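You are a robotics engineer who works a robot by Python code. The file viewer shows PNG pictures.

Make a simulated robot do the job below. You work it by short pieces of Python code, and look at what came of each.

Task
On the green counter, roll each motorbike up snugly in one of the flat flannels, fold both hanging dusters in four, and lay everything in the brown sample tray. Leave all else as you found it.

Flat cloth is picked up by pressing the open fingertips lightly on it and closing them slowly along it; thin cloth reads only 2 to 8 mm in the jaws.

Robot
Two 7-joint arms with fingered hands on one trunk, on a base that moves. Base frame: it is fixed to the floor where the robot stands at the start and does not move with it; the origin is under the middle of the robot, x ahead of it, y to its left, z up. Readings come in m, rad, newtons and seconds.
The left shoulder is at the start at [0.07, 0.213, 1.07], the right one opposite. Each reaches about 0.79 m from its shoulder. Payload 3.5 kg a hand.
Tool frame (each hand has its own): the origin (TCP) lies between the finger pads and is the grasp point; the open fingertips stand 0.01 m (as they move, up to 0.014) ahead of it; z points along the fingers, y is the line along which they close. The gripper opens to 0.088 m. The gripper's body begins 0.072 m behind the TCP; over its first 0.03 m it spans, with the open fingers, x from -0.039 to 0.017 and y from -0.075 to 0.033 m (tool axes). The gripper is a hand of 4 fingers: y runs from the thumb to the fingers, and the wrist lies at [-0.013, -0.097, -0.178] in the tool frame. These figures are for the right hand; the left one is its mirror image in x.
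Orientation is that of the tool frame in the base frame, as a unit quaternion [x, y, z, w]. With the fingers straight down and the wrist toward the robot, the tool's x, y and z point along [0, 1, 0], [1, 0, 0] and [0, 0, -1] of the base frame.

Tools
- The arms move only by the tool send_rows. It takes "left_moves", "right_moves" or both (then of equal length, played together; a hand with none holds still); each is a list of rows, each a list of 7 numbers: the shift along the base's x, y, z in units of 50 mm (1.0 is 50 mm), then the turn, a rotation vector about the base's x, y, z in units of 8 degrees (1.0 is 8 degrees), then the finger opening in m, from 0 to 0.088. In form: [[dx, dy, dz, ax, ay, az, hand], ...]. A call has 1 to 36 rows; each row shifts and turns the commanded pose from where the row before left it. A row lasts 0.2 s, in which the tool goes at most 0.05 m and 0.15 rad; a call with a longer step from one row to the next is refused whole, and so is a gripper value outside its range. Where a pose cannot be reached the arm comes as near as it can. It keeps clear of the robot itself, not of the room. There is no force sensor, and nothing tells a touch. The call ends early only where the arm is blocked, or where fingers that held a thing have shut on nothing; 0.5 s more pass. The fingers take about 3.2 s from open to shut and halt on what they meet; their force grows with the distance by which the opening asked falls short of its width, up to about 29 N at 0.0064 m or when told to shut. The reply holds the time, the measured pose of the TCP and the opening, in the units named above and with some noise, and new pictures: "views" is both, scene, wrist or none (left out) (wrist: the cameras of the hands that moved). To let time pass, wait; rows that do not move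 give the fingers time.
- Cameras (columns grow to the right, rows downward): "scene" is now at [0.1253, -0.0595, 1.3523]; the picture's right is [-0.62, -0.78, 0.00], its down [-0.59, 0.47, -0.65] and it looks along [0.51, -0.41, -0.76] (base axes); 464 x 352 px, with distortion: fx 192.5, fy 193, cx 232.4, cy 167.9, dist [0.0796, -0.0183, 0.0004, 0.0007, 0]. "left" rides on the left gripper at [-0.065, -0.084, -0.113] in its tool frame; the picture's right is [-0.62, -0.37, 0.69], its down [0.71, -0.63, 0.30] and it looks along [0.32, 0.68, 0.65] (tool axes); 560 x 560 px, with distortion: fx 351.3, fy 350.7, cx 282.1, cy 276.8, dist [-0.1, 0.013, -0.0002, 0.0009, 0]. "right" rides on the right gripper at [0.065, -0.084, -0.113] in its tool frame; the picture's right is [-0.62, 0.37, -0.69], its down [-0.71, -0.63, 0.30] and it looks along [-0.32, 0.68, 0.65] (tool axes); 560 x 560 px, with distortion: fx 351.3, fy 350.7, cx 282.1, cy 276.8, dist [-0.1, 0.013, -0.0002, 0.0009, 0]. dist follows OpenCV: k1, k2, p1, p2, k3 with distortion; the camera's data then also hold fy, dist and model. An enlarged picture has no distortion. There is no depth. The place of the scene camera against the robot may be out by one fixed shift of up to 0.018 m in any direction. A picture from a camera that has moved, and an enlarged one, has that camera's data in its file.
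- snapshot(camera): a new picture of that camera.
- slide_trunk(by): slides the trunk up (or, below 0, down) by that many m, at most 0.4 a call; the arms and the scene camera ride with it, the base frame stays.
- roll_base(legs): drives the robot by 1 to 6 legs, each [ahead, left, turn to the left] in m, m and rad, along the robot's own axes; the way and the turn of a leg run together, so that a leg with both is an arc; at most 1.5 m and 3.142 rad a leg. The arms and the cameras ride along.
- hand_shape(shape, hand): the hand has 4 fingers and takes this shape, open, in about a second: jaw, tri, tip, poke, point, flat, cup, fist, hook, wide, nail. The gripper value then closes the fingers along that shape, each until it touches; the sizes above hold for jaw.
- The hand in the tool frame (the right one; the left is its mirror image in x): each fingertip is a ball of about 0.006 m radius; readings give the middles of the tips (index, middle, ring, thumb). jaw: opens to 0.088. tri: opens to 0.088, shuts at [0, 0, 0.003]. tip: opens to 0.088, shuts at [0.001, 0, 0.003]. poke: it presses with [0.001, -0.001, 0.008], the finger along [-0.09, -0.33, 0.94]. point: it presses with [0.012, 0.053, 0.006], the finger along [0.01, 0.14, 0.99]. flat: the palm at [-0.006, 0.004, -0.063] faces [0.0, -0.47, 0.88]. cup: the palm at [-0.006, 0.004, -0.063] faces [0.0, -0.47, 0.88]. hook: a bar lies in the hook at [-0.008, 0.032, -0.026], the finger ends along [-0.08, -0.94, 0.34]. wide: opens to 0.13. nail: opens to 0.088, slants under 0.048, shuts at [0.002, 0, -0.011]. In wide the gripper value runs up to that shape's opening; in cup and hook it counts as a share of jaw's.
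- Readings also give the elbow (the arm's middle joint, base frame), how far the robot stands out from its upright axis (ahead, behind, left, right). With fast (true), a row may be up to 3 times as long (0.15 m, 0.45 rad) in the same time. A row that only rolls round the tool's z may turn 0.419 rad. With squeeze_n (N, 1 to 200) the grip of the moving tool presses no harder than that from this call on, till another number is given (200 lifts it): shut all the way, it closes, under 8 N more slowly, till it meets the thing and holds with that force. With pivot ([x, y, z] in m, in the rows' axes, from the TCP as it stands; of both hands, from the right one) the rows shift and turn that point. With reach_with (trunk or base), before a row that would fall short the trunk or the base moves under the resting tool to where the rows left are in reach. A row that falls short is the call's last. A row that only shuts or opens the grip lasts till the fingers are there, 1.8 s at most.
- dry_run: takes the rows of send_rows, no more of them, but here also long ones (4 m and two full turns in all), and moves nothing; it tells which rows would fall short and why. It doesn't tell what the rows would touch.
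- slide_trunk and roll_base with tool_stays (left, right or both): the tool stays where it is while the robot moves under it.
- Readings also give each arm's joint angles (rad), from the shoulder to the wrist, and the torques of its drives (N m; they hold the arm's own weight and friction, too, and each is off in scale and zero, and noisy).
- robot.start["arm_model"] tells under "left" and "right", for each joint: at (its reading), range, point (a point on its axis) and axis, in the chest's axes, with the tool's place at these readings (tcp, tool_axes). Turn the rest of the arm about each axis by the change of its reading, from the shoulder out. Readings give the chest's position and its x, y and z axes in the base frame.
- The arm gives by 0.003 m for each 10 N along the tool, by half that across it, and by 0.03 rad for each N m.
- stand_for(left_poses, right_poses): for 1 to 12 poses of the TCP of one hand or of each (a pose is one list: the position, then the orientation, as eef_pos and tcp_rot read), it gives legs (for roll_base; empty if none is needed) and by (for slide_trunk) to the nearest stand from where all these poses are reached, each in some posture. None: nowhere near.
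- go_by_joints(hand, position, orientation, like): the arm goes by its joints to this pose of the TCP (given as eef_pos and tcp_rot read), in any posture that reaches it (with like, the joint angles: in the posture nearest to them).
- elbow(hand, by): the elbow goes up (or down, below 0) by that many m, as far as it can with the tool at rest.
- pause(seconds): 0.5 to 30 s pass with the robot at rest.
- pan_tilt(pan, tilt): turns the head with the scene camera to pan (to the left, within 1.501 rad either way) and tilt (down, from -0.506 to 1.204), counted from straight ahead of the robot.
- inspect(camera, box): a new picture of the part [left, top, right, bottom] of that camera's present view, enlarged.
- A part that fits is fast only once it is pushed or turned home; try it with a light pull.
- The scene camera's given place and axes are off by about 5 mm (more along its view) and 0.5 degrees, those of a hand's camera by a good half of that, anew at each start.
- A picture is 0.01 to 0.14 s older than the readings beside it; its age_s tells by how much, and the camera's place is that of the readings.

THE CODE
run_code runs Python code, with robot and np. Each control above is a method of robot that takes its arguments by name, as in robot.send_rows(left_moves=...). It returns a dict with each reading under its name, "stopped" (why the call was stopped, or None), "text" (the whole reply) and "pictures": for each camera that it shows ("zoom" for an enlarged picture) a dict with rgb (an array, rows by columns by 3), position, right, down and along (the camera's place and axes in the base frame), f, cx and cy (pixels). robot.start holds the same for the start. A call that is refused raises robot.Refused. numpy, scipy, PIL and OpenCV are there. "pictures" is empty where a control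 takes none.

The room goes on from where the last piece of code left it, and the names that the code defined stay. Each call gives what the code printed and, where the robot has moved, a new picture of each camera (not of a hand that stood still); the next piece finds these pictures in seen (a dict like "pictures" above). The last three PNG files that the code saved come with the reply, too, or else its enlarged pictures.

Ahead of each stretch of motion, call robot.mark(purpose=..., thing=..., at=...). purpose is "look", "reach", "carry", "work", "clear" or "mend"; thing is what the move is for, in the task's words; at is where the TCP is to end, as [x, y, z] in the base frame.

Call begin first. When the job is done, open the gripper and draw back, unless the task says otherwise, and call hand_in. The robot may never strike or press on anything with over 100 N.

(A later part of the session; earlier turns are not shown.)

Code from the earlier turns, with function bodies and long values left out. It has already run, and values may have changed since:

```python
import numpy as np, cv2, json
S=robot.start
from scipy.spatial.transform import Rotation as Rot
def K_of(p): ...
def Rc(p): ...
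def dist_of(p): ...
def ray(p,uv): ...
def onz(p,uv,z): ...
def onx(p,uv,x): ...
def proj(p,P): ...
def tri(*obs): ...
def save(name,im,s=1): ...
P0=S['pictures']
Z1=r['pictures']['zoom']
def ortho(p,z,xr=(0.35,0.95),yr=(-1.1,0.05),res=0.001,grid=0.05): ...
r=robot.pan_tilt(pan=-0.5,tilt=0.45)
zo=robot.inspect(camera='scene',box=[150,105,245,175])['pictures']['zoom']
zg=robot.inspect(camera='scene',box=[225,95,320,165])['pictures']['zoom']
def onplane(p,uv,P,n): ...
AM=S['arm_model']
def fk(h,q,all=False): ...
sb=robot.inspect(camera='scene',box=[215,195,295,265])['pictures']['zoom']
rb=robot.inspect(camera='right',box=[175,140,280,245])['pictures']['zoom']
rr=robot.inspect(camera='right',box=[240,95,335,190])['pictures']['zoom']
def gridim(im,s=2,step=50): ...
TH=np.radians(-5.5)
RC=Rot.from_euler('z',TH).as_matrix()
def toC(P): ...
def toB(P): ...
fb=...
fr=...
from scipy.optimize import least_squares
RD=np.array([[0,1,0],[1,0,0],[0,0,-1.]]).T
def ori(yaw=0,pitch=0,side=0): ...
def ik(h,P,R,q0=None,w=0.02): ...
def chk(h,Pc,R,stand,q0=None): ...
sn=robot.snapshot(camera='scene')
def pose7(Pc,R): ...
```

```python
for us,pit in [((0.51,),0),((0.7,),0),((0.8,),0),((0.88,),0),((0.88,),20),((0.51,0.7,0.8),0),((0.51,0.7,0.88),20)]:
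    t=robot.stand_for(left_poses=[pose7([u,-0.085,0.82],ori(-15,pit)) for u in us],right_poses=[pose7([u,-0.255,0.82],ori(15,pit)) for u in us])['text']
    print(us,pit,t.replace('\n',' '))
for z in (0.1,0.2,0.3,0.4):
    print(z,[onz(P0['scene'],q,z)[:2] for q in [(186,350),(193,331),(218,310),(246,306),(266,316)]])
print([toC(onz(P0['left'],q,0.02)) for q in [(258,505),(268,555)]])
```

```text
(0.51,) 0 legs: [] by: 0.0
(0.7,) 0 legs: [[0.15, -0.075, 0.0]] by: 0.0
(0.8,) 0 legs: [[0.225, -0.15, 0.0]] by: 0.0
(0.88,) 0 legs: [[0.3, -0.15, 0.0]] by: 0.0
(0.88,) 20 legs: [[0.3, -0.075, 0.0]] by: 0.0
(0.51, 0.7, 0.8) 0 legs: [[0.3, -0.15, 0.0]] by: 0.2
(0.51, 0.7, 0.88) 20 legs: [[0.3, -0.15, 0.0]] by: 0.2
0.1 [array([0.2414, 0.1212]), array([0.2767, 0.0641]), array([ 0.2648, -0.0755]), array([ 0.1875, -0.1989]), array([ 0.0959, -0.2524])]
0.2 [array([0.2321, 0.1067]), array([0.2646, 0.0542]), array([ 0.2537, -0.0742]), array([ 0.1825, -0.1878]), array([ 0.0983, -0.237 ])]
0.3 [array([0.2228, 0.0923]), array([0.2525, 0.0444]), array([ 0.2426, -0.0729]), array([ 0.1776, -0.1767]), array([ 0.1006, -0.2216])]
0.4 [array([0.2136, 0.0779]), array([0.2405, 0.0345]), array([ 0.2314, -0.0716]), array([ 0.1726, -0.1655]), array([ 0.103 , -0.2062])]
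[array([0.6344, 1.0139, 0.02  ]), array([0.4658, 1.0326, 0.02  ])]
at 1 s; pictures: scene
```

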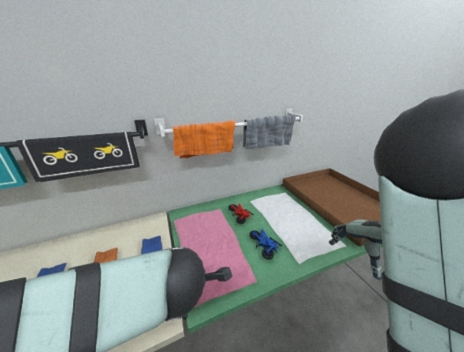

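```python
def ikm(h,P,R,q0=None):
    "IK that prefers mid-range joints; gives q, error, least margin"
    rg=np.array(AM[h]['range']);q0=np.array(AM[h]['at'] if q0 is None else q0);mid=rg.mean(1);hw=(rg[:,1]-rg[:,0])/2
    def f(q):
        p,r_=fk(h,q);m=hw-np.abs(q-mid)
        return np.r_[(p-P)*100,Rot.from_matrix(r_@R.T).as_rotvec()*20,0.3*np.exp(-m/0.2),0.005*(q-q0)]
    s=least_squares(f,np.clip(q0,rg[:,0]+0.04,rg[:,1]-0.04),bounds=(rg[:,0],rg[:,1]),max_nfev=60)
    return s.x,np.linalg.norm(s.fun[:3])/100,(hw-np.abs(s.x-mid)).min()
qn=np.array([1.9,0.1,-0.6,1.9,-0.5,0.4,0.])
for st in [(0.19,-0.17,1.15),(0.19,-0.17,1.22),(0.22,-0.17,1.22),(0.22,-0.17,1.27)]:
    print(st)
    for yaw in (15,30):
        for u,pit in [(0.51,0),(0.6,0),(0.79,0),(0.85,0),(0.89,15)]:
            q,e,m=ikm('right',np.array([u,-0.255,0.82])-st,ori(yaw,pit),qn);print('  yaw',yaw,'u',u,'err %.3f margin %.2f'%(e,m),np.round(q,2))
```

```text
(0.19, -0.17, 1.15)
  yaw 15 u 0.51 err 0.000 margin 0.01 [ 1.91 -0.08  0.69  2.5   1.11  0.97  0.67]
  yaw 15 u 0.6 err 0.000 margin 0.28 [ 1.92  0.31  0.72  2.23  0.68  0.77 -0.17]
  yaw 15 u 0.79 err 0.000 margin 0.64 [ 1.81  0.24  0.71  1.44  0.44  0.21 -0.58]
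  yaw 15 u 0.85 err 0.000 margin 0.57 [ 1.68  0.16  0.81  1.05  0.47  0.02 -0.74]
  yaw 15 u 0.89 err 0.000 margin 0.60 [ 1.6   0.2   0.78  1.04  0.21  0.23 -0.81]
  yaw 30 u 0.51 err 0.000 margin 0.02 [ 1.92  0.35  0.59  2.5   0.41  0.99 -0.51]
  yaw 30 u 0.6 err 0.000 margin 0.29 [ 2.    0.37  0.53  2.22  0.24  0.66 -0.68]
  yaw 30 u 0.79 err 0.000 margin 0.68 [ 1.82  0.28  0.65  1.41  0.25  0.06 -0.84]
  yaw 30 u 0.85 err 0.000 margin 0.60 [ 1.67  0.2   0.76  1.01  0.32 -0.15 -0.97]
  yaw 30 u 0.89 err 0.000 margin 0.61 [ 1.6   0.21  0.63  0.94 -0.05 -0.03 -0.91]
(0.19, -0.17, 1.22)
  yaw 15 u 0.51 err 0.000 margin 0.22 [1.56 0.18 0.73 2.29 1.01 1.16 0.2 ]
  yaw 15 u 0.6 err 0.000 margin 0.44 [ 1.72  0.27  0.62  2.07  0.46  0.87 -0.35]
  yaw 15 u 0.79 err 0.000 margin 0.61 [ 1.62  0.2   0.71  1.29  0.35  0.26 -0.66]
  yaw 15 u 0.85 err 0.000 margin 0.53 [ 1.45  0.13  0.92  0.83  0.44  0.06 -0.91]
  yaw 15 u 0.89 err 0.000 margin 0.51 [ 1.39  0.11  0.73  0.77  0.1   0.18 -0.83]
  yaw 30 u 0.51 err 0.000 margin 0.20 [ 1.68  0.33  0.4   2.31 -0.12  1.05 -0.99]
  yaw 30 u 0.6 err 0.000 margin 0.45 [ 1.76  0.35  0.49  2.06  0.08  0.73 -0.86]
  yaw 30 u 0.79 err 0.000 margin 0.66 [ 1.6   0.25  0.69  1.25  0.2   0.1  -0.94]
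  yaw 30 u 0.85 err 0.000 margin 0.53 [ 1.46  0.13  0.78  0.78  0.25 -0.17 -1.04]
  yaw 30 u 0.89 err 0.000 margin 0.54 [ 1.33  0.14  0.75  0.62 -0.07 -0.11 -1.04]
(0.22, -0.17, 1.22)
  yaw 15 u 0.51 err 0.000 margin 0.15 [ 1.3   0.46  0.49  2.36 -0.96  1.4  -1.83]
  yaw 15 u 0.6 err 0.000 margin 0.36 [ 1.66  0.31  0.68  2.16  0.56  0.98 -0.31]
  yaw 15 u 0.79 err 0.000 margin 0.65 [ 1.65  0.25  0.7   1.45  0.36  0.36 -0.63]
  yaw 15 u 0.85 err 0.000 margin 0.59 [ 1.54  0.18  0.8   1.09  0.39  0.16 -0.77]
  yaw 15 u 0.89 err 0.000 margin 0.55 [ 1.5   0.15  0.61  1.03  0.06  0.33 -0.72]
  yaw 30 u 0.51 err 0.000 margin 0.14 [ 1.63  0.28  0.29  2.37 -0.42  1.16 -1.2 ]
  yaw 30 u 0.6 err 0.000 margin 0.36 [ 1.74  0.36  0.49  2.15  0.06  0.83 -0.88]
  yaw 30 u 0.79 err 0.000 margin 0.68 [ 1.66  0.28  0.64  1.42  0.17  0.2  -0.9 ]
  yaw 30 u 0.85 err 0.000 margin 0.62 [ 1.53  0.22  0.76  1.04  0.24 -0.02 -1.01]
  yaw 30 u 0.89 err 0.000 margin 0.61 [ 1.45  0.21  0.63  0.93 -0.13  0.08 -0.97]
(0.22, -0.17, 1.27)
  yaw 15 u 0.51 err 0.000 margin 0.32 [ 1.19  0.48  0.56  2.2  -0.7   1.31 -1.62]
  yaw 15 u 0.6 err 0.000 margin 0.50 [ 1.52  0.31  0.61  2.01  0.31  1.   -0.54]
  yaw 15 u 0.79 err 0.000 margin 0.64 [ 1.48  0.24  0.75  1.3   0.31  0.38 -0.74]
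  yaw 15 u 0.85 err 0.000 margin 0.56 [ 1.35  0.16  0.91  0.89  0.36  0.16 -0.92]
  yaw 15 u 0.89 err 0.000 margin 0.50 [ 1.31  0.1   0.66  0.79  0.01  0.27 -0.79]
  yaw 30 u 0.51 err 0.000 margin 0.31 [ 1.41  0.34  0.33  2.2  -0.58  1.1  -1.44]
  yaw 30 u 0.6 err 0.000 margin 0.51 [ 1.57  0.34  0.46  2.   -0.09  0.83 -1.01]
  yaw 30 u 0.79 err 0.000 margin 0.66 [ 1.49  0.26  0.68  1.26  0.13  0.2  -0.98]
  yaw 30 u 0.85 err 0.000 margin 0.59 [ 1.33  0.19  0.91  0.83  0.26 -0.04 -1.18]
  yaw 30 u 0.89 err 0.000 margin 0.54 [ 1.24  0.14  0.69  0.64 -0.16 -0.02 -1.03]
at 1 s; pictures: none, as the robot has not moved
```

```python
LAST={}
def keep(r):
    if 'right_eef_pos' in r: LAST.update({k:v for k,v in r.items() if k!='pictures'})
    if r.get('stopped'): print('STOPPED:',r['stopped'])
    return r
def leg_to(u,v,head=TH):
    x,y,h=LAST['robot x, y, heading'];T=toB([u,v,0])[:2];d=T-np.array([x,y]);dh=head-h
    a=-(h+dh/2);c,s=np.cos(a),np.sin(a)
    return [float(c*d[0]-s*d[1]),float(s*d[0]+c*d[1]),float(dh)]
def st():
    for h in ('left','right'):
        R=RC.T@Rot.from_quat(LAST[h+'_tcp_rot']).as_matrix();e=Rot.from_matrix(R@RD.T).as_euler('ZXY',degrees=True)
        print(h,'C',toC(LAST[h+'_eef_pos']),'yaw/side/pitch',np.round([e[0],e[1],-e[2]],1),'grip',LAST[h+'_grip_width'],'q',np.round(LAST[h+'_joint angles'],2),'elb',np.round(toC(LAST[h+'_elbow']),2))
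    print('t',LAST['t'],'chest',toC(LAST['chest position']),'base',LAST['robot x, y, heading'],'out',LAST['stands out'])
keep(r if 'right_eef_pos' in r else S)
robot.mark(purpose='reach',thing='blue motorbike',at=list(toB([0.61,-0.37,0.82])))
r=keep(robot.slide_trunk(by=0.19,tool_stays='both'));st()
lg=leg_to(0.21,-0.17);print(lg)
r=keep(robot.roll_base(legs=[lg]));st()
r=keep(robot.pan_tilt(pan=-0.15,tilt=1.0))
```

```text
left C [ 0.4632 -0.0454  0.9385] yaw/side/pitch [ 5.3  0.4 -0.4] grip 0.0876 q [ 1.93 -0.39  0.87  1.61  0.99  0.28  0.43] elb [0.32 0.11 1.34]
right C [ 0.3572 -0.4346  0.9986] yaw/side/pitch [5.1 0.2 0.1] grip 0.0876 q [ 2.36  0.53 -1.16  2.19 -1.11  0.17 -1.08] elb [ 0.28 -0.36  1.42]
t 4.6 chest [ 0.0036 -0.0027  1.2593] base [-0.0034, -0.0023, 0.003] out [0.52, 0.26, 0.28, 0.54]
[0.20462125499928743, -0.1777262874754713, -0.09899310885968812]
left C [ 0.6679 -0.2563  0.9387] yaw/side/pitch [-0.6  0.3 -0.5] grip 0.0876 q [ 1.82 -0.3   0.99  1.59  1.12  0.38  0.34] elb [ 0.55 -0.07  1.31]
right C [ 0.524  -0.6328  1.0002] yaw/side/pitch [-0.6  0.3  0.1] grip 0.0876 q [ 2.36  0.53 -1.17  2.2  -1.11  0.17 -1.08] elb [ 0.46 -0.55  1.42]
t 8.1 chest [ 0.2157 -0.1683  1.2604] base [0.1966, -0.1859, -0.101] out [0.52, 0.26, 0.28, 0.54]
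at 10 s; pictures: scene, right, left
```

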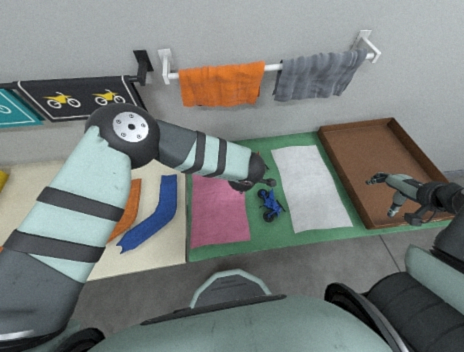

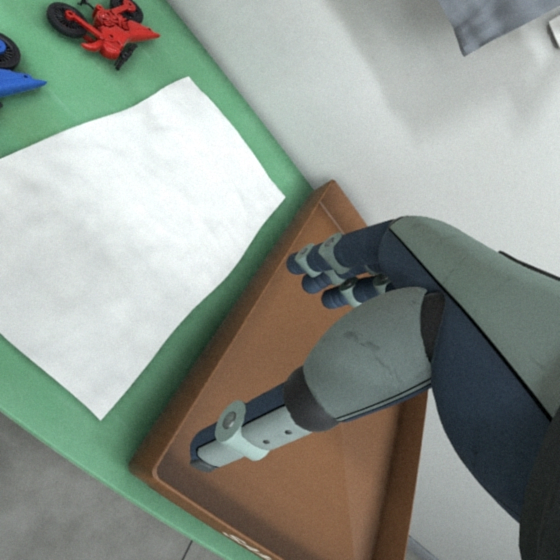

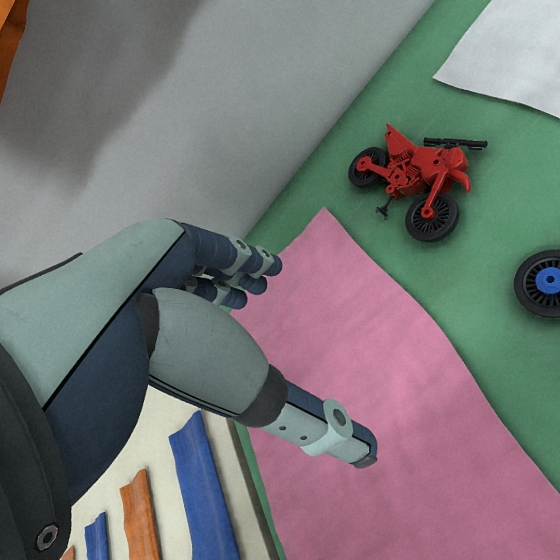

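```python
B1={k:seen[k] for k in seen}
B1z=robot.inspect(camera='scene',box=[180,115,370,260])['pictures']['zoom']
B1r=robot.inspect(camera='scene',box=[150,20,390,130])['pictures']['zoom']
def refine(p,uv,w=5):
    g=p['rgb'].astype('f4');g=(g[...,0]-0.6*g[...,1]+0.3*g[...,2]);g=cv2.GaussianBlur(g,(0,0),0.8)
    c=cv2.cornerSubPix(g,np.array([[uv]],'f4'),(w,w),(-1,-1),(3,40,0.01))[0,0]
    return c if np.linalg.norm(c-uv)<3.5 else np.array(uv,float)
def montage(items,hw=14,s=7,cols=7):
    ts=[]
    for nm,p,uv in items:
        M=np.array([[s,0,-(uv[0]-hw)*s],[0,s,-(uv[1]-hw)*s]],float)
        t=cv2.warpAffine(p['rgb'],M,(2*hw*s,2*hw*s),flags=cv2.INTER_CUBIC);cv2.drawMarker(t,(hw*s,hw*s),(255,0,0),0,14,1);cv2.putText(t,nm,(2,12),0,0.45,(255,255,0),1);ts.append(t)
    while len(ts)%cols: ts.append(ts[0]*0)
    return np.vstack([np.hstack(ts[i:i+cols]) for i in range(0,len(ts),cols)])
save('a.png',gridim(B1z['rgb'],2));save('b.png',gridim(B1r['rgb'],2.5))
```

```text
at 10 s; pictures: a.png, b.png
```

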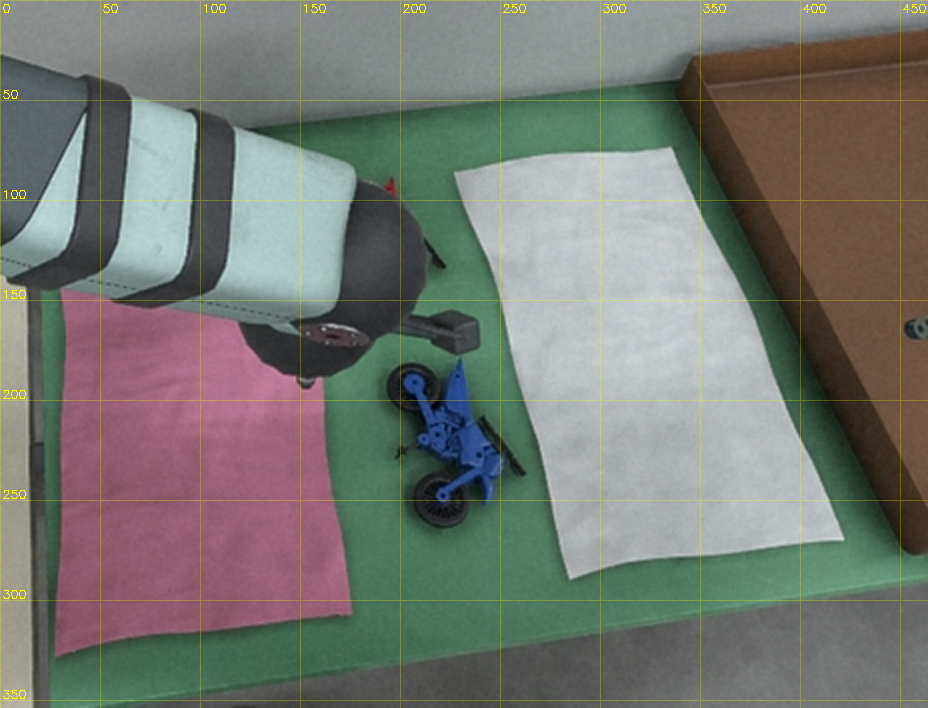

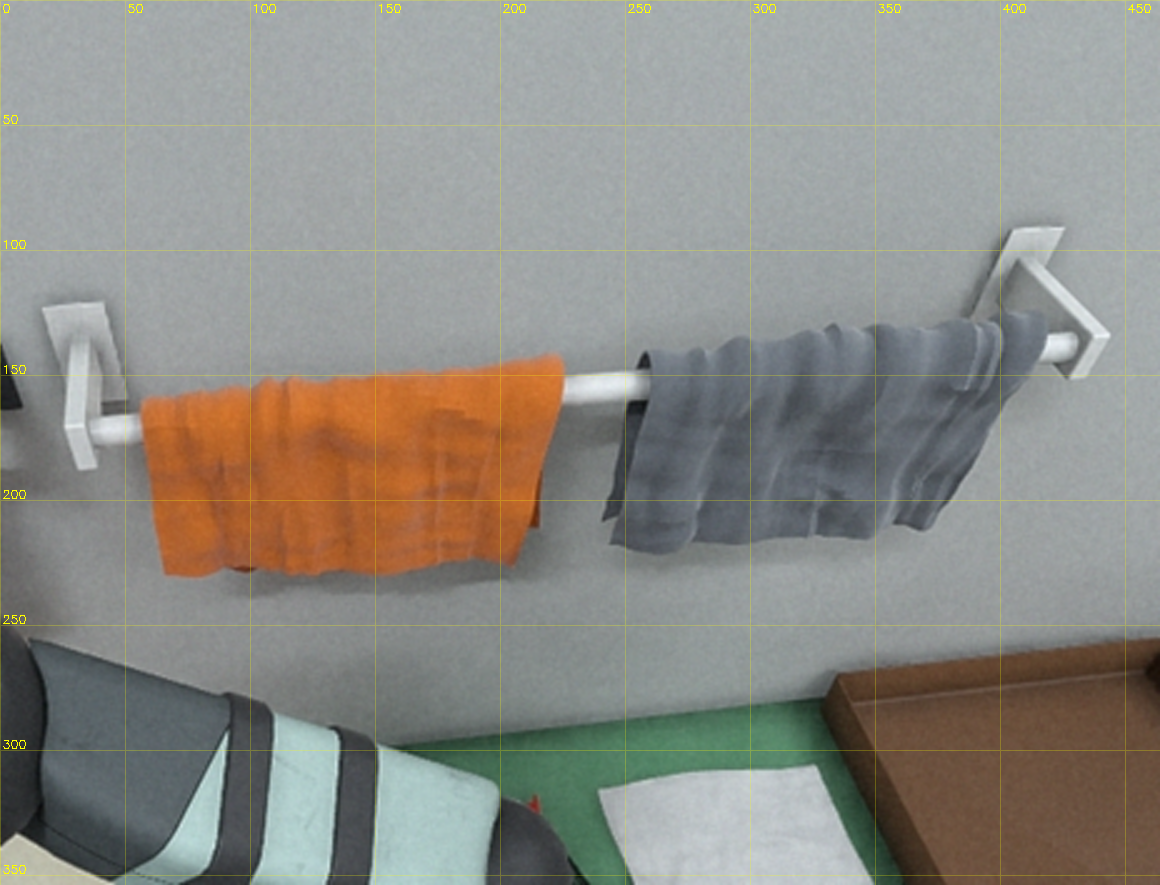

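```python
OBS=[]  # (name, cam, view id, picture, uv)
def ob(cam,vid,p,d,ref=False):
    for k,uv in d.items(): OBS.append((k,cam,vid,p,refine(p,np.array(uv,float),4) if ref else np.array(uv,float)))
ob('scene','s0',Z1,{'wNL':(301,219),'wFL':(196,111),'wFR':(276,85),'wNR':(389,176),'pFR':(131,137),'pNR':(220,260),'pNL':(91,321)},True)
ob('scene','s0b',sb,{'wFL':(207,32.5),'wNL':(455,346),'pFR':(52,73)})
ob('scene','s0b',sb,{'b '+k:v[0] for k,v in fb.items()});ob('scene','s0b',sb,{'r '+k:v[0] for k,v in fr.items()})
ob('right','r0',rb,{'b '+k:v[1] for k,v in fb.items()});ob('right','r0',rr,{'r '+k:v[1] for k,v in fr.items()})
ob('right','r0',P0['right'],{'wNL':(207,284),'wFL':(330,172),'pFR':(277,95),'pNR':(105,156)},True)
ob('left','l0',P0['left'],{'pNL':(420,326),'pFL':(279,119)},True)
ob('scene','s1',B1z,{'wFL':(227,86),'wFR':(335.5,74),'wNL':(284.5,289.5),'wNR':(422,270),'pNR':(176,307),'pNL':(27.5,328.5)},True)
ob('scene','s1',B1z,{'b rear hub':(207,191),'b front hub':(221.5,248),'b tank hole':(239.5,227),'b engine hole':(219.5,217.5)})
ob('right','r1',B1['right'],{'wFL':(189,77),'wFR':(285,197),'wNR':(102,419)},True)
ob('left','l1',B1['left'],{'wFL':(433,77),'pFR':(325,207)},True)
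ob('left','l1',B1['left'],{'r front hub':(427.5,212),'r rear hub':(365,163.5),'b rear hub':(551,279.5),'r tail tip':(388,123)})
ob('right','r1',B1['right'],{'b tail tip':(46,83),'r tail tip':(160,35)})
# rail and dusters
ob('scene','s1',B1r,{'brL':(26,171),'brR':(444,134),'oFL':(65.5,230),'oFR':(206,226),'oBR':(215.5,211),'gFL':(243.5,217.5),'gBL':(240.5,208.5),'plL':(17,123),'plR':(425.5,91)})
ob('scene','s0b',zo,{'brL':(50,125),'oFL':(117,254),'oFR':(396,237),'oBR':(406.5,217),'plL':(20,75)})
ob('scene','s0b',zg,{'brR':(381.5,107.5),'gFL':(99.5,268),'gBL':(87,261),'plR':(328.5,72)})
ob('right','r0',P0['right'],{'gFL':(476,46)});ob('right','r1',B1['right'],{'gFL':(464,55)})
def adj(p,mount,view=np.zeros(6)):
    R=Rc(p);q=dict(p);R2=Rot.from_rotvec(view[:3]).as_matrix()@R@Rot.from_rotvec(mount[:3]).as_matrix()
    q['position']=np.array(p['position'])+R@mount[3:]+view[3:];q['right'],q['down'],q['along']=R2.T;return q
def bundle(OBS,flat=('wNL','wFL','wFR','wNR','pFR','pNR','pNL','pFL'),pr=True):
    names=sorted({o[0] for o in OBS});vids=sorted({o[2] for o in OBS});cams=['scene','left','right']
    X0=[]
    for n_ in names:
        oo=[(o[3],o[4]) for o in OBS if o[0]==n_]
        X0.append(tri(*oo)[0] if len({o[2][:2] for o in OBS if o[0]==n_})>1 else onz(oo[0][0],oo[0][1],0.81))
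    x0=np.r_[np.zeros(18+6*len(vids)),0.81,np.ravel(X0)];nv=18+6*len(vids)
    vc={o[2]:o[1] for o in OBS}
    def f(x):
        M=x[:18].reshape(3,6);V=x[18:nv].reshape(-1,6);X=x[nv+1:].reshape(-1,3);res=[];cache={}
        for n_,c,v,p,uv in OBS:
            if id(p) not in cache: cache[id(p)]=adj(p,M[cams.index(c)],V[vids.index(v)])
            q=cache[id(p)];d=(X[names.index(n_)]-q['position'])@Rc(q);k=dist_of(q);a=d[:2]/d[2];r2=a@a;a=a*(1+k[0]*r2+k[1]*r2*r2)
            res+= [(a[0]*q['f']+q['cx']-uv[0])/0.8,(a[1]*q.get('fy',q['f'])+q['cy']-uv[1])/0.8]
        res+=list(M[0]/[.008,.008,.008,.008,.008,.01])+list((M[1:]/[.005,.005,.005,.002,.002,.003]).ravel())
        for v,w in zip(vids,V): res+=list(w/([.002]*3+[.0015]*3 if vc[v]=='scene' else [.005]*3+[.002]*3))
        res+=[(X[names.index(n_),2]-x[nv])/0.0007 for n_ in flat if n_ in names]
        return np.array(res)
    s=least_squares(f,x0,loss='soft_l1',x_scale=0.003);x=s.x
    cov=np.linalg.pinv(s.jac.T@s.jac)
    M=dict(zip(cams,x[:18].reshape(3,6)));V=dict(zip(vids,x[18:nv].reshape(-1,6)));X=dict(zip(names,x[nv+1:].reshape(-1,3)))
    if pr:
        print('cloth z %.4f +- %.4f'%(x[nv],np.sqrt(cov[nv,nv])),'rms',np.sqrt(np.mean(s.fun[:2*len(OBS)]**2)))
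        for c in cams: print(c,M[c])
        for v in vids: print(v,V[v])
        for i,o in enumerate(OBS):
            if np.abs(s.fun[2*i:2*i+2]).max()>2.5: print('outlier',o[0],o[2],s.fun[2*i:2*i+2])
    return M,V,X
MO,VO,XO=bundle(OBS)
for k,v in XO.items(): print(k,toC(v))
```

```text
cloth z 0.8029 +- 0.0033 rms 12.799449243118355
scene [-0.0001 -0.0015 -0.0025  0.0012  0.0029  0.0048]
left [ 0.0003 -0.0028 -0.0013 -0.0026 -0.0003 -0.0002]
right [-0.0039 -0.0058 -0.0079 -0.0015  0.0019 -0.0005]
l0 [ 0.0008 -0.0006  0.0003  0.0003  0.0005  0.0002]
l1 [-0.0005 -0.0018  0.0012  0.0005  0.0002  0.0012]
r0 [ 0.0018  0.003   0.0006 -0.0009  0.     -0.0009]
r1 [-0.0037  0.0054  0.0012 -0.0007 -0.0001 -0.0003]
s0 [ 0.0004 -0.0002  0.0007  0.0005  0.0003  0.0001]
s0b [ 0.0001  0.0014  0.0004  0.0002 -0.     -0.0006]
s1 [-0.0006 -0.0012 -0.0011 -0.0003 -0.0006  0.0004]
outlier b stand a s0b [-0.0877  3.1815]
outlier gFL s1 [ 29.0419 -63.0896]
outlier gFL r0 [-30.8035 123.3645]
outlier gFL r1 [-103.6565   -3.1481]
b bar front [ 0.574  -0.4219  0.8068]
b bar rear [ 0.6246 -0.4022  0.808 ]
b engine hole [ 0.6119 -0.3612  0.8173]
b fender tip [ 0.5532 -0.3839  0.809 ]
b front hub [ 0.5639 -0.3533  0.8174]
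b rear hub [ 0.659  -0.3539  0.8167]
b stand a [ 0.6043 -0.3281  0.8168]
b stand b [ 0.6047 -0.3279  0.7996]
b stand pivot [ 0.6115 -0.3504  0.8151]
b tail hole [ 0.6603 -0.3907  0.814 ]
b tail tip [ 0.6775 -0.3984  0.8095]
b tank hole [ 0.592  -0.3894  0.8156]
brL [ 0.8595 -0.0731  1.214 ]
brR [ 0.8592 -0.687   1.2136]
gBL [ 0.8901 -0.4035  1.0928]
gFL [ 1.2293 -0.5894  0.9436]
oBR [ 0.8868 -0.3575  1.0957]
oFL [ 0.8559 -0.1055  1.1125]
oFR [ 0.8568 -0.3349  1.0911]
pFL [ 0.8691 -0.0671  0.8029]
pFR [ 0.8711 -0.2818  0.8029]
pNL [ 0.4966 -0.0558  0.8028]
pNR [ 0.4929 -0.2686  0.803 ]
plL [ 0.954  -0.0614  1.2312]
plR [ 0.9532 -0.6983  1.2308]
r bar front [ 0.767  -0.4084  0.8073]
r bar rear [ 0.8199 -0.3888  0.807 ]
r engine hole [ 0.8078 -0.3486  0.8157]
r front hub [ 0.7588 -0.3398  0.8162]
r rear hub [ 0.8524 -0.3403  0.8167]
r stand pivot [ 0.8073 -0.3371  0.814 ]
r tail tip [ 0.8718 -0.3849  0.8085]
r tank hole [ 0.7857 -0.3756  0.8158]
wFL [ 0.8718 -0.4444  0.8027]
wFR [ 0.8701 -0.6585  0.8031]
wNL [ 0.4921 -0.4325  0.8028]
wNR [ 0.4899 -0.6463  0.8028]
at 10 s; pictures: none, as the robot has not moved
```

```python
OBS=[o for o in OBS if not(o[0]=='gFL' and o[2]=='r1')]
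MO,VO,XO=bundle(OBS)
for k in ['b engine hole','b tank hole','b stand a','b stand b','b bar rear','b bar front','b front hub','b rear hub','gFL','gBL','oFL','oFR','oBR','brL','brR','plL','pNL','pNR','pFL','pFR']: print(k,toC(XO[k]))
def cal(p,cam): return adj(p,MO[cam])
def inC(p):
    q=dict(p)
    for k in ('position','right','down','along'): q[k]=toC(p[k])
    return q
def cc(p,cam): return inC(cal(p,cam))
save('a.png',ortho(cc(B1z,'scene'),0.812,xr=(0.52,0.70),yr=(-0.46,-0.28),res=0.00025,grid=0.01))
save('b.png',ortho(cc(rb,'right'),0.812,xr=(0.52,0.70),yr=(-0.46,-0.28),res=0.00025,grid=0.01))
```

```text
cloth z 0.8029 +- 0.0033 rms 0.4151917147602418
scene [-0.0005 -0.0043 -0.0021  0.0036  0.0023  0.0044]
left [ 0.0003 -0.0031 -0.002  -0.0025 -0.0004 -0.0005]
right [-0.0048 -0.0029 -0.0084 -0.0023  0.0018 -0.0007]
l0 [ 0.0007 -0.0004  0.0002  0.0002  0.0004  0.0002]
l1 [-0.0006 -0.0025  0.0016  0.0005  0.0001  0.0014]
r0 [-0.0013  0.0024  0.003  -0.0008  0.0003 -0.0013]
r1 [-0.001   0.0043 -0.0014 -0.001  -0.0001 -0.0001]
s0 [ 0.0004 -0.0003  0.0007  0.0004  0.0003  0.0001]
s0b [ 0.0001  0.0008  0.0001  0.0003 -0.0001 -0.0009]
s1 [-0.0005 -0.0007 -0.0006 -0.0002 -0.0007  0.0006]
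outlier b stand a s0b [-0.0957  3.6871]
b engine hole [ 0.612  -0.3616  0.8175]
b tank hole [ 0.5922 -0.3897  0.8159]
b stand a [ 0.6044 -0.3285  0.8168]
b stand b [ 0.605  -0.3284  0.7995]
b bar rear [ 0.6249 -0.4025  0.8084]
b bar front [ 0.5742 -0.4223  0.8073]
b front hub [ 0.564  -0.3537  0.8175]
b rear hub [ 0.6593 -0.3543  0.8168]
gFL [ 0.8619 -0.4021  1.0965]
gBL [ 0.8897 -0.4036  1.0935]
oFL [ 0.8559 -0.1059  1.1132]
oFR [ 0.8567 -0.3353  1.0917]
oBR [ 0.8865 -0.3577  1.0964]
brL [ 0.8598 -0.0737  1.2147]
brR [ 0.8583 -0.6863  1.214 ]
plL [ 0.954  -0.0618  1.2321]
pNL [ 0.4965 -0.0561  0.8028]
pNR [ 0.4929 -0.2693  0.8029]
pFL [ 0.8695 -0.0671  0.8029]
pFR [ 0.872  -0.2818  0.8029]
at 10 s; pictures: a.png, b.png
```

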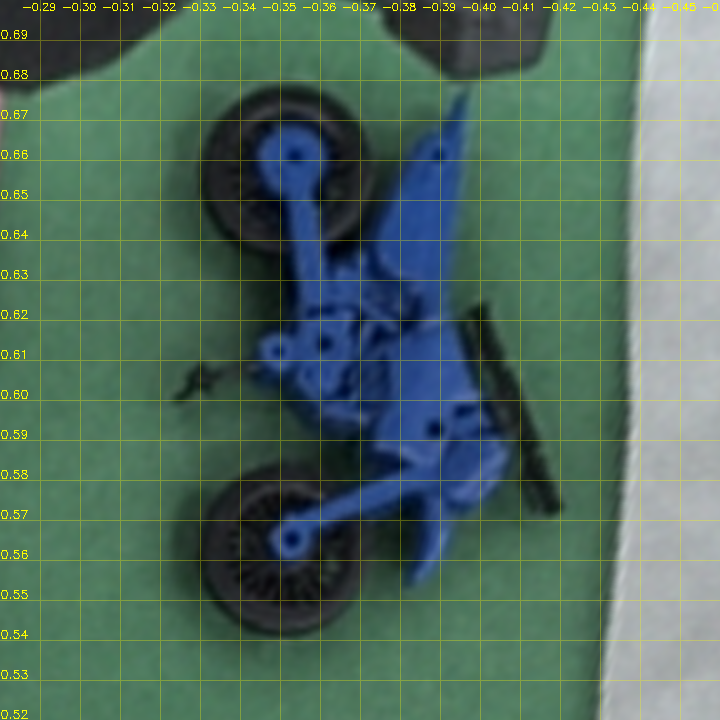

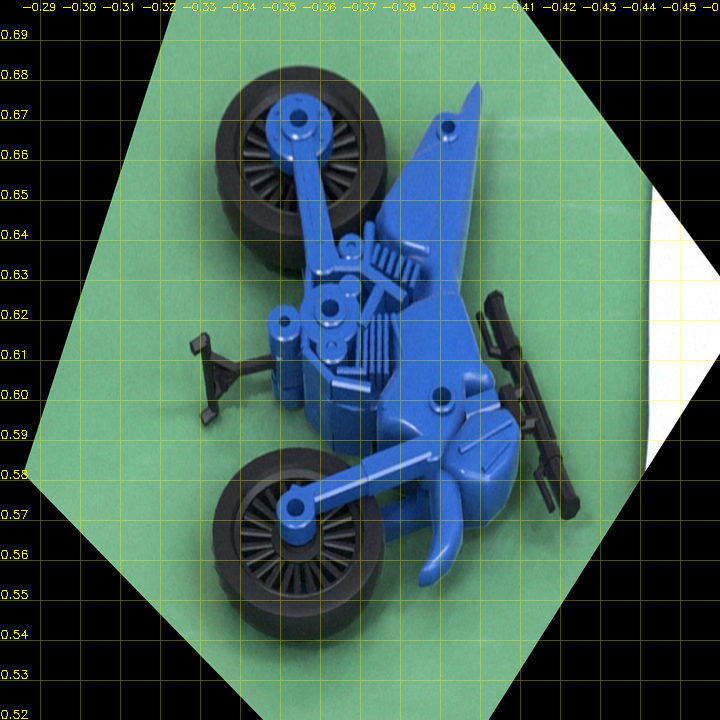

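```python
from scipy.interpolate import PchipInterpolator
CMD={}
def meas(h): return toC(LAST[h+'_eef_pos']),RC.T@Rot.from_quat(LAST[h+'_tcp_rot']).as_matrix()
def sync(h,g=None):
    p,R=meas(h);CMD[h]=[p,R,CMD[h][2] if (g is None and h in CMD) else g]
def eul(R):
    e=Rot.from_matrix(R@RD.T).as_euler('ZXY',degrees=True);return np.array([e[0],-e[2],e[1]])  # yaw,pitch,side
def build(h,keys,N=None,lin=False,start=None):
    "keys: (row number, position or None, (yaw,pitch,side) or None, grip or None); the grip of a key is told from the key before"
    p,R,g=start or CMD[h];T=[0];V=[np.r_[p,eul(R)]];G=[g]
    for t,P,E,gg in keys:
        v=V[-1].copy()
        if P is not None: v[:3]=P
        if E is not None: v[3:]=np.r_[E,0,0][:3]
        T.append(t);V.append(v);G.append(G[-1] if gg is None else gg)
    N=N or T[-1];ts=np.minimum(np.arange(1,N+1),T[-1])
    if lin: W=np.array([np.interp(ts,T,np.array(V)[:,i]) for i in range(6)]).T
    else: W=PchipInterpolator([-2]+T+[T[-1]+2],[V[0]]+V+[V[-1]])(ts)
    rows=[]
    for t,w in zip(ts,W):
        R2=ori(*w[3:]);gg=G[int(np.searchsorted(T,t))]
        rows.append([float(x) for x in np.r_[toB(w[:3]-p)/0.05,toB(Rot.from_matrix(R2@R.T).as_rotvec())/np.radians(8),gg]]);p,R=w[:3],R2
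    return rows,[p,R,gg]
def go(L=None,R=None,dry=False,lin=False,views='none',**kw):
    N=max(k[-1][0] for k in (L,R) if k);a={};end={}
    for h,k in (('left',L),('right',R)):
        if k:
            a[h+'_moves'],end[h]=build(h,k,N,lin);m=np.array(a[h+'_moves'])
            ms,mr=np.linalg.norm(m[:,:3],axis=1).max()*0.05,np.linalg.norm(m[:,3:6],axis=1).max()*np.radians(8)
            if dry or ms>0.05 or mr>0.15: print(h,'max step %.3f m %.3f rad'%(ms,mr))
    if dry: print(robot.dry_run(**a)['text']);return
    r=keep(robot.send_rows(views=views,**a,**kw));CMD.update(end)
    for h in end:
        p,Rm=meas(h);print(h,'at',p,'ypr',np.round(eul(Rm),1),'off mm',np.round((p-CMD[h][0])*1000,1),'grip',LAST[h+'_grip_width'],'q',np.round(LAST[h+'_joint angles'],2))
    return r
sync('left',0.088);sync('right',0.088)
Lk=[(14,[0.55,0.02,0.92],(-20,0),0.04)]
Rk=[(18,[0.598,-0.372,0.875],(90,0),0.088)]
go(Lk,Rk,dry=True)
go(Lk,Rk+[(24,[0.598,-0.372,0.812],None,None),(28,[0.6,-0.35,0.86],(75,0),None),(36,[0.645,-0.165,0.815],(0,0),None)],dry=True)
```

```text
left max step 0.032 m 0.036 rad
right max step 0.025 m 0.131 rad
every row is in reach
left fingertips at the last pose, as now bent (base frame): [[0.591, -0.057, 0.919], [0.598, -0.045, 0.918], [0.604, -0.032, 0.921], [0.503, -0.01, 0.919]]
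right fingertips at the last pose, as now bent (base frame): [[0.558, -0.377, 0.874], [0.572, -0.378, 0.873], [0.586, -0.379, 0.876], [0.554, -0.476, 0.875]]
left max step 0.032 m 0.036 rad
right max step 0.035 m 0.225 rad
every row is in reach
left fingertips at the last pose, as now bent (base frame): [[0.591, -0.057, 0.919], [0.598, -0.045, 0.918], [0.604, -0.032, 0.921], [0.503, -0.01, 0.919]]
right fingertips at the last pose, as now bent (base frame): [[0.674, -0.225, 0.814], [0.674, -0.239, 0.813], [0.673, -0.253, 0.816], [0.575, -0.22, 0.815]]
at 10 s; pictures: scene
```

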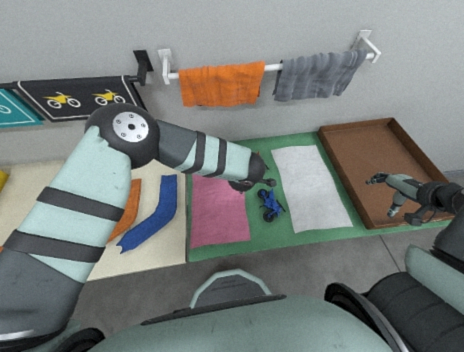

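```python
robot.mark(purpose='reach',thing='blue motorbike',at=list(toB([0.603,-0.370,0.812])))
keep(robot.hand_shape(shape='wide',hand='right'));print(LAST['right_grip_width'],LAST['right_fingertips'])
CMD['right'][2]=0.13
r=go([(14,[0.55,0.02,0.90],(-20,0),0.036)],[(19,[0.603,-0.370,0.855],(90,0),0.108)],views='both')
print(LAST['right_fingertips'],LAST['left_fingertips']);st()
```

```text
0.1281 [[0.0047, 0.0694, -0.0126], [-0.0094, 0.0703, -0.0105], [-0.0232, 0.0693, -0.0124], [-0.0002, -0.0693, -0.0117]]
left at [0.5494 0.0213 0.9   ] ypr [-20.    0.1  -0.1] off mm [-0.6  1.3  0. ] grip 0.0363 q [ 1.82  0.96  0.37  2.45 -0.08  0.91 -1.35]
right at [ 0.6024 -0.3698  0.8552] ypr [89.9 -0.1  0.2] off mm [-0.6  0.2  0.2] grip 0.1074 q [ 1.79  0.12 -0.39  1.73 -0.99 -0.16 -1.67]
[[0.0049, 0.0593, -0.0037], [-0.009, 0.0599, -0.0023], [-0.0225, 0.0608, -0.0061], [-0.0001, -0.0603, -0.0037]] [[-0.0043, 0.0241, 0.0027], [0.009, 0.0238, 0.0034], [0.0235, 0.0241, 0.0], [0.0001, -0.0237, 0.0018]]
left C [0.5494 0.0213 0.9   ] yaw/side/pitch [-20.   -0.1   0.1] grip 0.0363 q [ 1.82  0.96  0.37  2.45 -0.08  0.91 -1.35] elb [0.46 0.28 1.28]
right C [ 0.6024 -0.3698  0.8552] yaw/side/pitch [89.9  0.2 -0.1] grip 0.1074 q [ 1.79  0.12 -0.39  1.73 -0.99 -0.16 -1.67] elb [ 0.57 -0.43  1.3 ]
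t 15.3 chest [ 0.216  -0.1649  1.2611] base [0.1966, -0.1859, -0.101] out [0.44, 0.26, 0.53, 0.4]
at 15 s; pictures: scene, right, left
```

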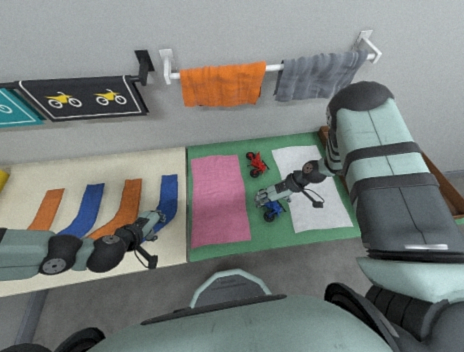

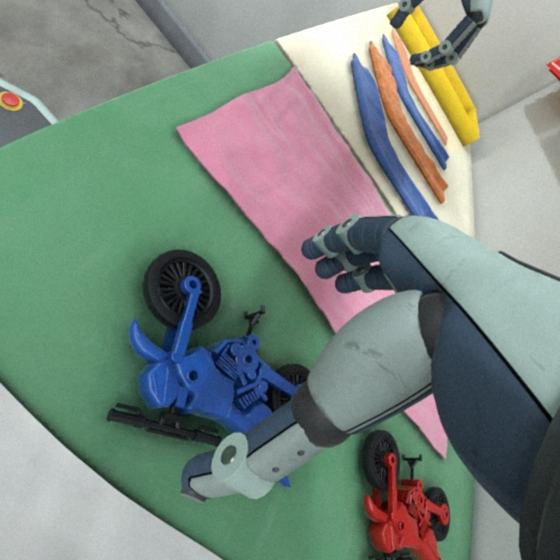

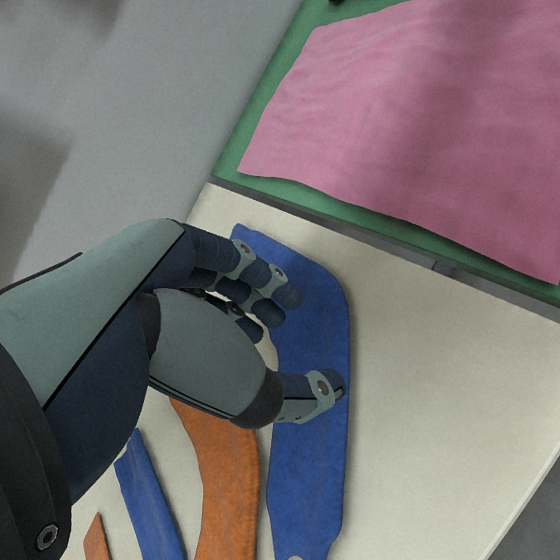

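```python
B2=dict(seen)
z2=robot.inspect(camera='right',box=[95,235,325,465])['pictures']['zoom']
def tipsC(h):
    p,R=meas(h);return np.array(LAST[h+'_fingertips'])@R.T+p
def draw_tips(p,h,im=None,s=1):
    im=(p['rgb'] if im is None else im).copy()
    for T in tipsC(h):
        uv=proj(p,T)[0]*s;rad=0.006*p['f']/((T-p['position'])@p['along'])*s;cv2.circle(im,(int(uv[0]),int(uv[1])),int(rad),(255,0,0),1)
    return im
save('a.png',gridim(z2['rgb'],1.6))
pr=cc(B2['right'],'right');pl=cc(B2['left'],'left')
save('b.png',np.hstack([draw_tips(pr,'right',cv2.resize(pr['rgb'],None,fx=2,fy=2),2)[380:1060,320:860],draw_tips(pl,'left',cv2.resize(pl['rgb'],None,fx=2,fy=2),2)[380:1060,320:860]]))
print({k:np.round(proj(cal(z2,'right'),v)[0],1) for k,v in XO.items() if k.startswith('b ')})
```

```text
{'b bar front': array([ 27.6, 408.1]), 'b bar rear': array([290. , 466.4]), 'b engine hole': array([364.8, 268.9]), 'b fender tip': array([ 89.5, 171.9]), 'b front hub': array([237.3,  99.2]), 'b rear hub': array([496.3, 366. ]), 'b stand a': array([401.9, 150.5]), 'b stand b': array([362.5, 168. ]), 'b stand pivot': array([378.3, 234.9]), 'b tail hole': array([437. , 507.7]), 'b tail tip': array([457.5, 579.8]), 'b tank hole': array([231.8, 314.6])}
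at 15 s; pictures: a.png, b.png
```

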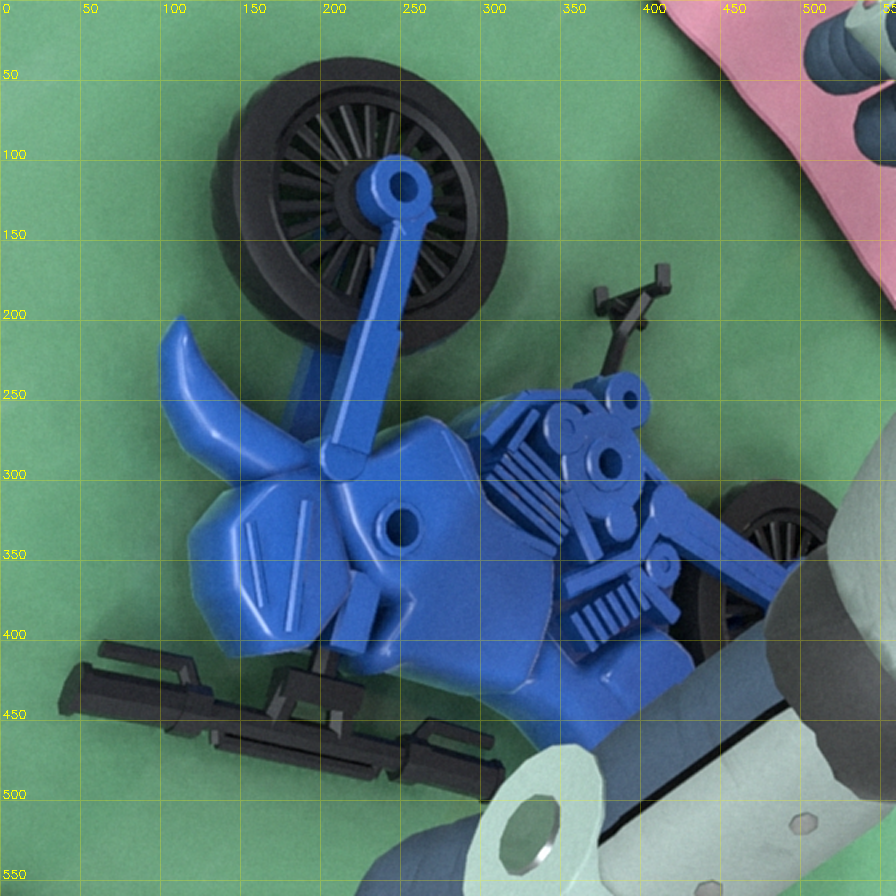

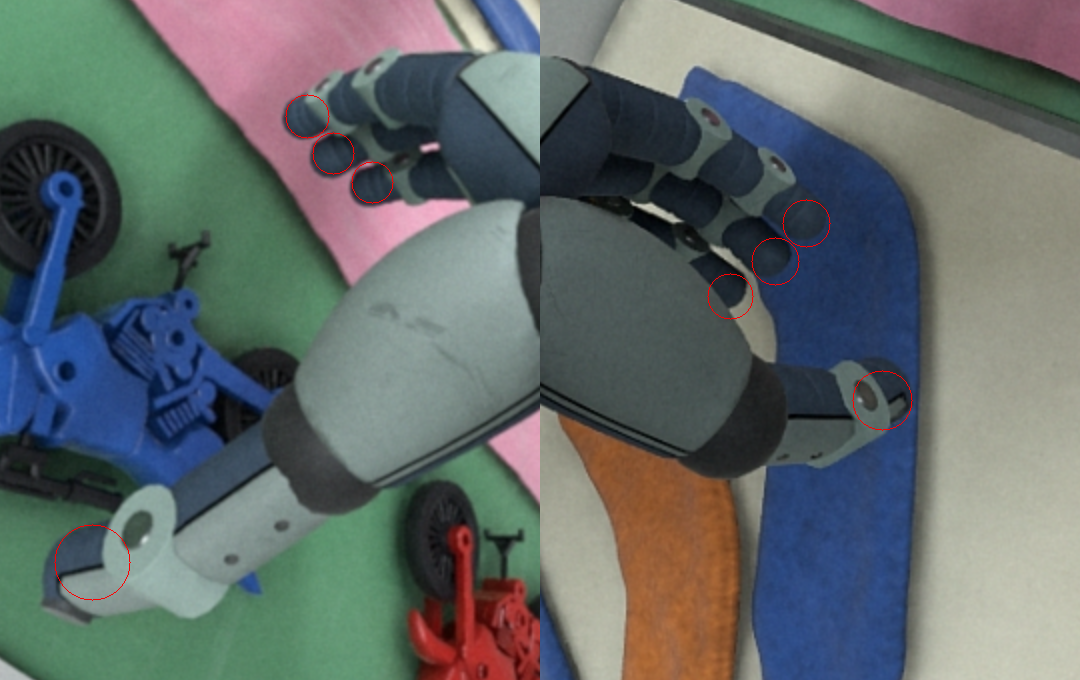

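```python
ob('right','r2',z2,{'b front hub':(252,116),'b tank hole':(251.5,329.5),'b engine hole':(382,288),'b stand pivot':(394,249.5),'b fender tip':(113,198),'b stand a':(414,168),'b stand b':(375,183),'b bar front':(42,430),'b bar rear':(310,488)})
ob('right','r2',B2['right'],{'pNR':(176,128),'pNL':(295,67)},True)
ob('right','r2',B2['right'],{'pFR':(446.5,459),'r front hub':(390.5,460)})
ob('left','l2',B2['left'],{'pFL':(237,172),'pFR':(314,29)},True)
OBS=[o for o in OBS if not(o[0]=='b stand a' and o[2]=='s0b')]
MO,VO,XO=bundle(OBS)
def local(X,v,p,h):
    "world point -> where the hand, by its own reckoning, has to go"
    tcp=np.array(LAST[h+'_eef_pos']);c=np.array(p['position'])
    return toC(c+Rot.from_rotvec(-VO[v][:3]).apply(X-c-VO[v][3:]))
for k in ['b engine hole','b tank hole','b stand a','b stand b','b bar rear','b bar front','b front hub','b rear hub','pNL','pNR']: print(k,toC(XO[k]),local(XO[k],'r2',z2,'right'))
```

```text
cloth z 0.8048 +- 0.0030 rms 0.5344221713376759
scene [ 0.0014 -0.0042 -0.003   0.0033  0.0026  0.0067]
left [ 0.0014 -0.0041 -0.005  -0.0032 -0.0001 -0.0009]
right [-0.0037 -0.0003 -0.0064 -0.0037  0.0001  0.0005]
l0 [-0.0006 -0.003  -0.0026 -0.0003 -0.0004  0.0009]
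l1 [-0.0004 -0.0028  0.0004  0.0011 -0.0001  0.0012]
l2 [ 0.0002  0.0008  0.008   0.0002  0.0015 -0.0004]
r0 [-0.0066  0.0039  0.0036  0.0002  0.0003 -0.0009]
r1 [-0.0016  0.0042 -0.0008 -0.0014 -0.0004  0.0004]
r2 [ 0.0037  0.0022 -0.0016 -0.0013  0.0004 -0.001 ]
s0 [ 0.0003 -0.0007  0.0008  0.0008  0.0001  0.0002]
s0b [ 0.0003  0.0009 -0.      0.0004  0.     -0.0012]
s1 [-0.0008 -0.0005 -0.0004 -0.0006 -0.0008  0.0008]
outlier b fender tip r0 [ 0.3696 -2.5311]
outlier b fender tip r2 [-2.5437  0.143 ]
b engine hole [ 0.6138 -0.3614  0.8184] [ 0.6153 -0.362   0.8193]
b tank hole [ 0.5924 -0.389   0.8185] [ 0.594  -0.3897  0.8194]
b stand a [ 0.6062 -0.3284  0.8171] [ 0.6077 -0.3291  0.8179]
b stand b [ 0.6062 -0.3284  0.8007] [ 0.6078 -0.3292  0.8015]
b bar rear [ 0.6262 -0.4021  0.8098] [ 0.6279 -0.4028  0.8109]
b bar front [ 0.5742 -0.422   0.8098] [ 0.5759 -0.4228  0.8108]
b front hub [ 0.5652 -0.3536  0.8188] [ 0.5667 -0.3543  0.8196]
b rear hub [ 0.6601 -0.3541  0.8182] [ 0.6617 -0.3547  0.8193]
pNL [ 0.497  -0.0573  0.8049] [ 0.498  -0.0582  0.8045]
pNR [ 0.4938 -0.2699  0.8046] [ 0.4953 -0.2708  0.8049]
at 15 s; pictures: none, as the robot has not moved
```

```python
robot.mark(purpose='reach',thing='blue motorbike',at=list(toB([0.606,-0.371,0.813])))
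r=go(R=[(5,[0.606,-0.371,0.813],(90,0),0.104),(6,None,None,0.0)],views='wrist',squeeze_n=8)
print(LAST['right_fingertips'],LAST['right_joint torques'])
```

```text
right at [ 0.6051 -0.3707  0.8147] ypr [90.  -0.1  0.2] off mm [-0.9  0.3  1.7] grip 0.0561 q [ 1.66  0.15 -0.34  1.59 -0.97 -0.15 -1.66]
[[0.0044, 0.0056, 0.004], [-0.0087, 0.0405, 0.0033], [-0.0231, 0.0186, 0.0001], [0.0001, -0.0485, 0.0018]] [13.56, -0.79, -1.09, -0.48, -0.59, -0.08, 0.04]
at 21 s; pictures: scene, right
```

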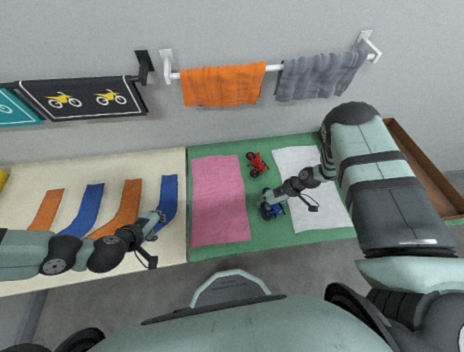

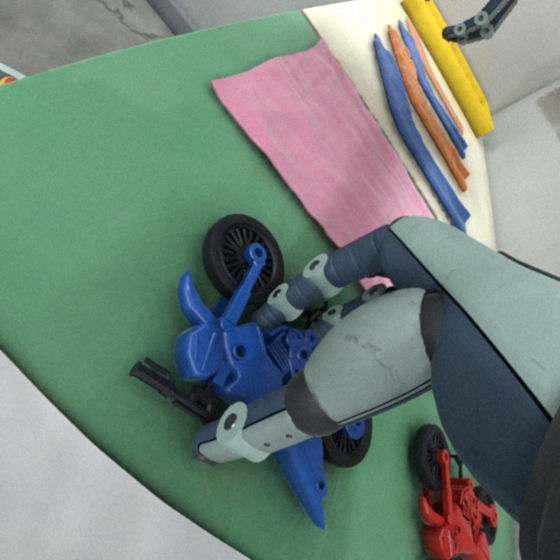

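```python
z=robot.inspect(camera='right',box=[120,200,400,540])['pictures']['zoom']
zs=robot.inspect(camera='scene',box=[240,175,320,235])['pictures']['zoom']
save('a.png',draw_tips(cc(z,'right'),'right'),1.5);save('b.png',draw_tips(cc(zs,'scene'),'right'),1.6)
print(tipsC('right'))
```

```text
[[ 0.6007 -0.3651  0.8107]
 [ 0.6138 -0.3302  0.8113]
 [ 0.6282 -0.3521  0.8145]
 [ 0.605  -0.4192  0.813 ]]
at 21 s; pictures: a.png, b.png
```

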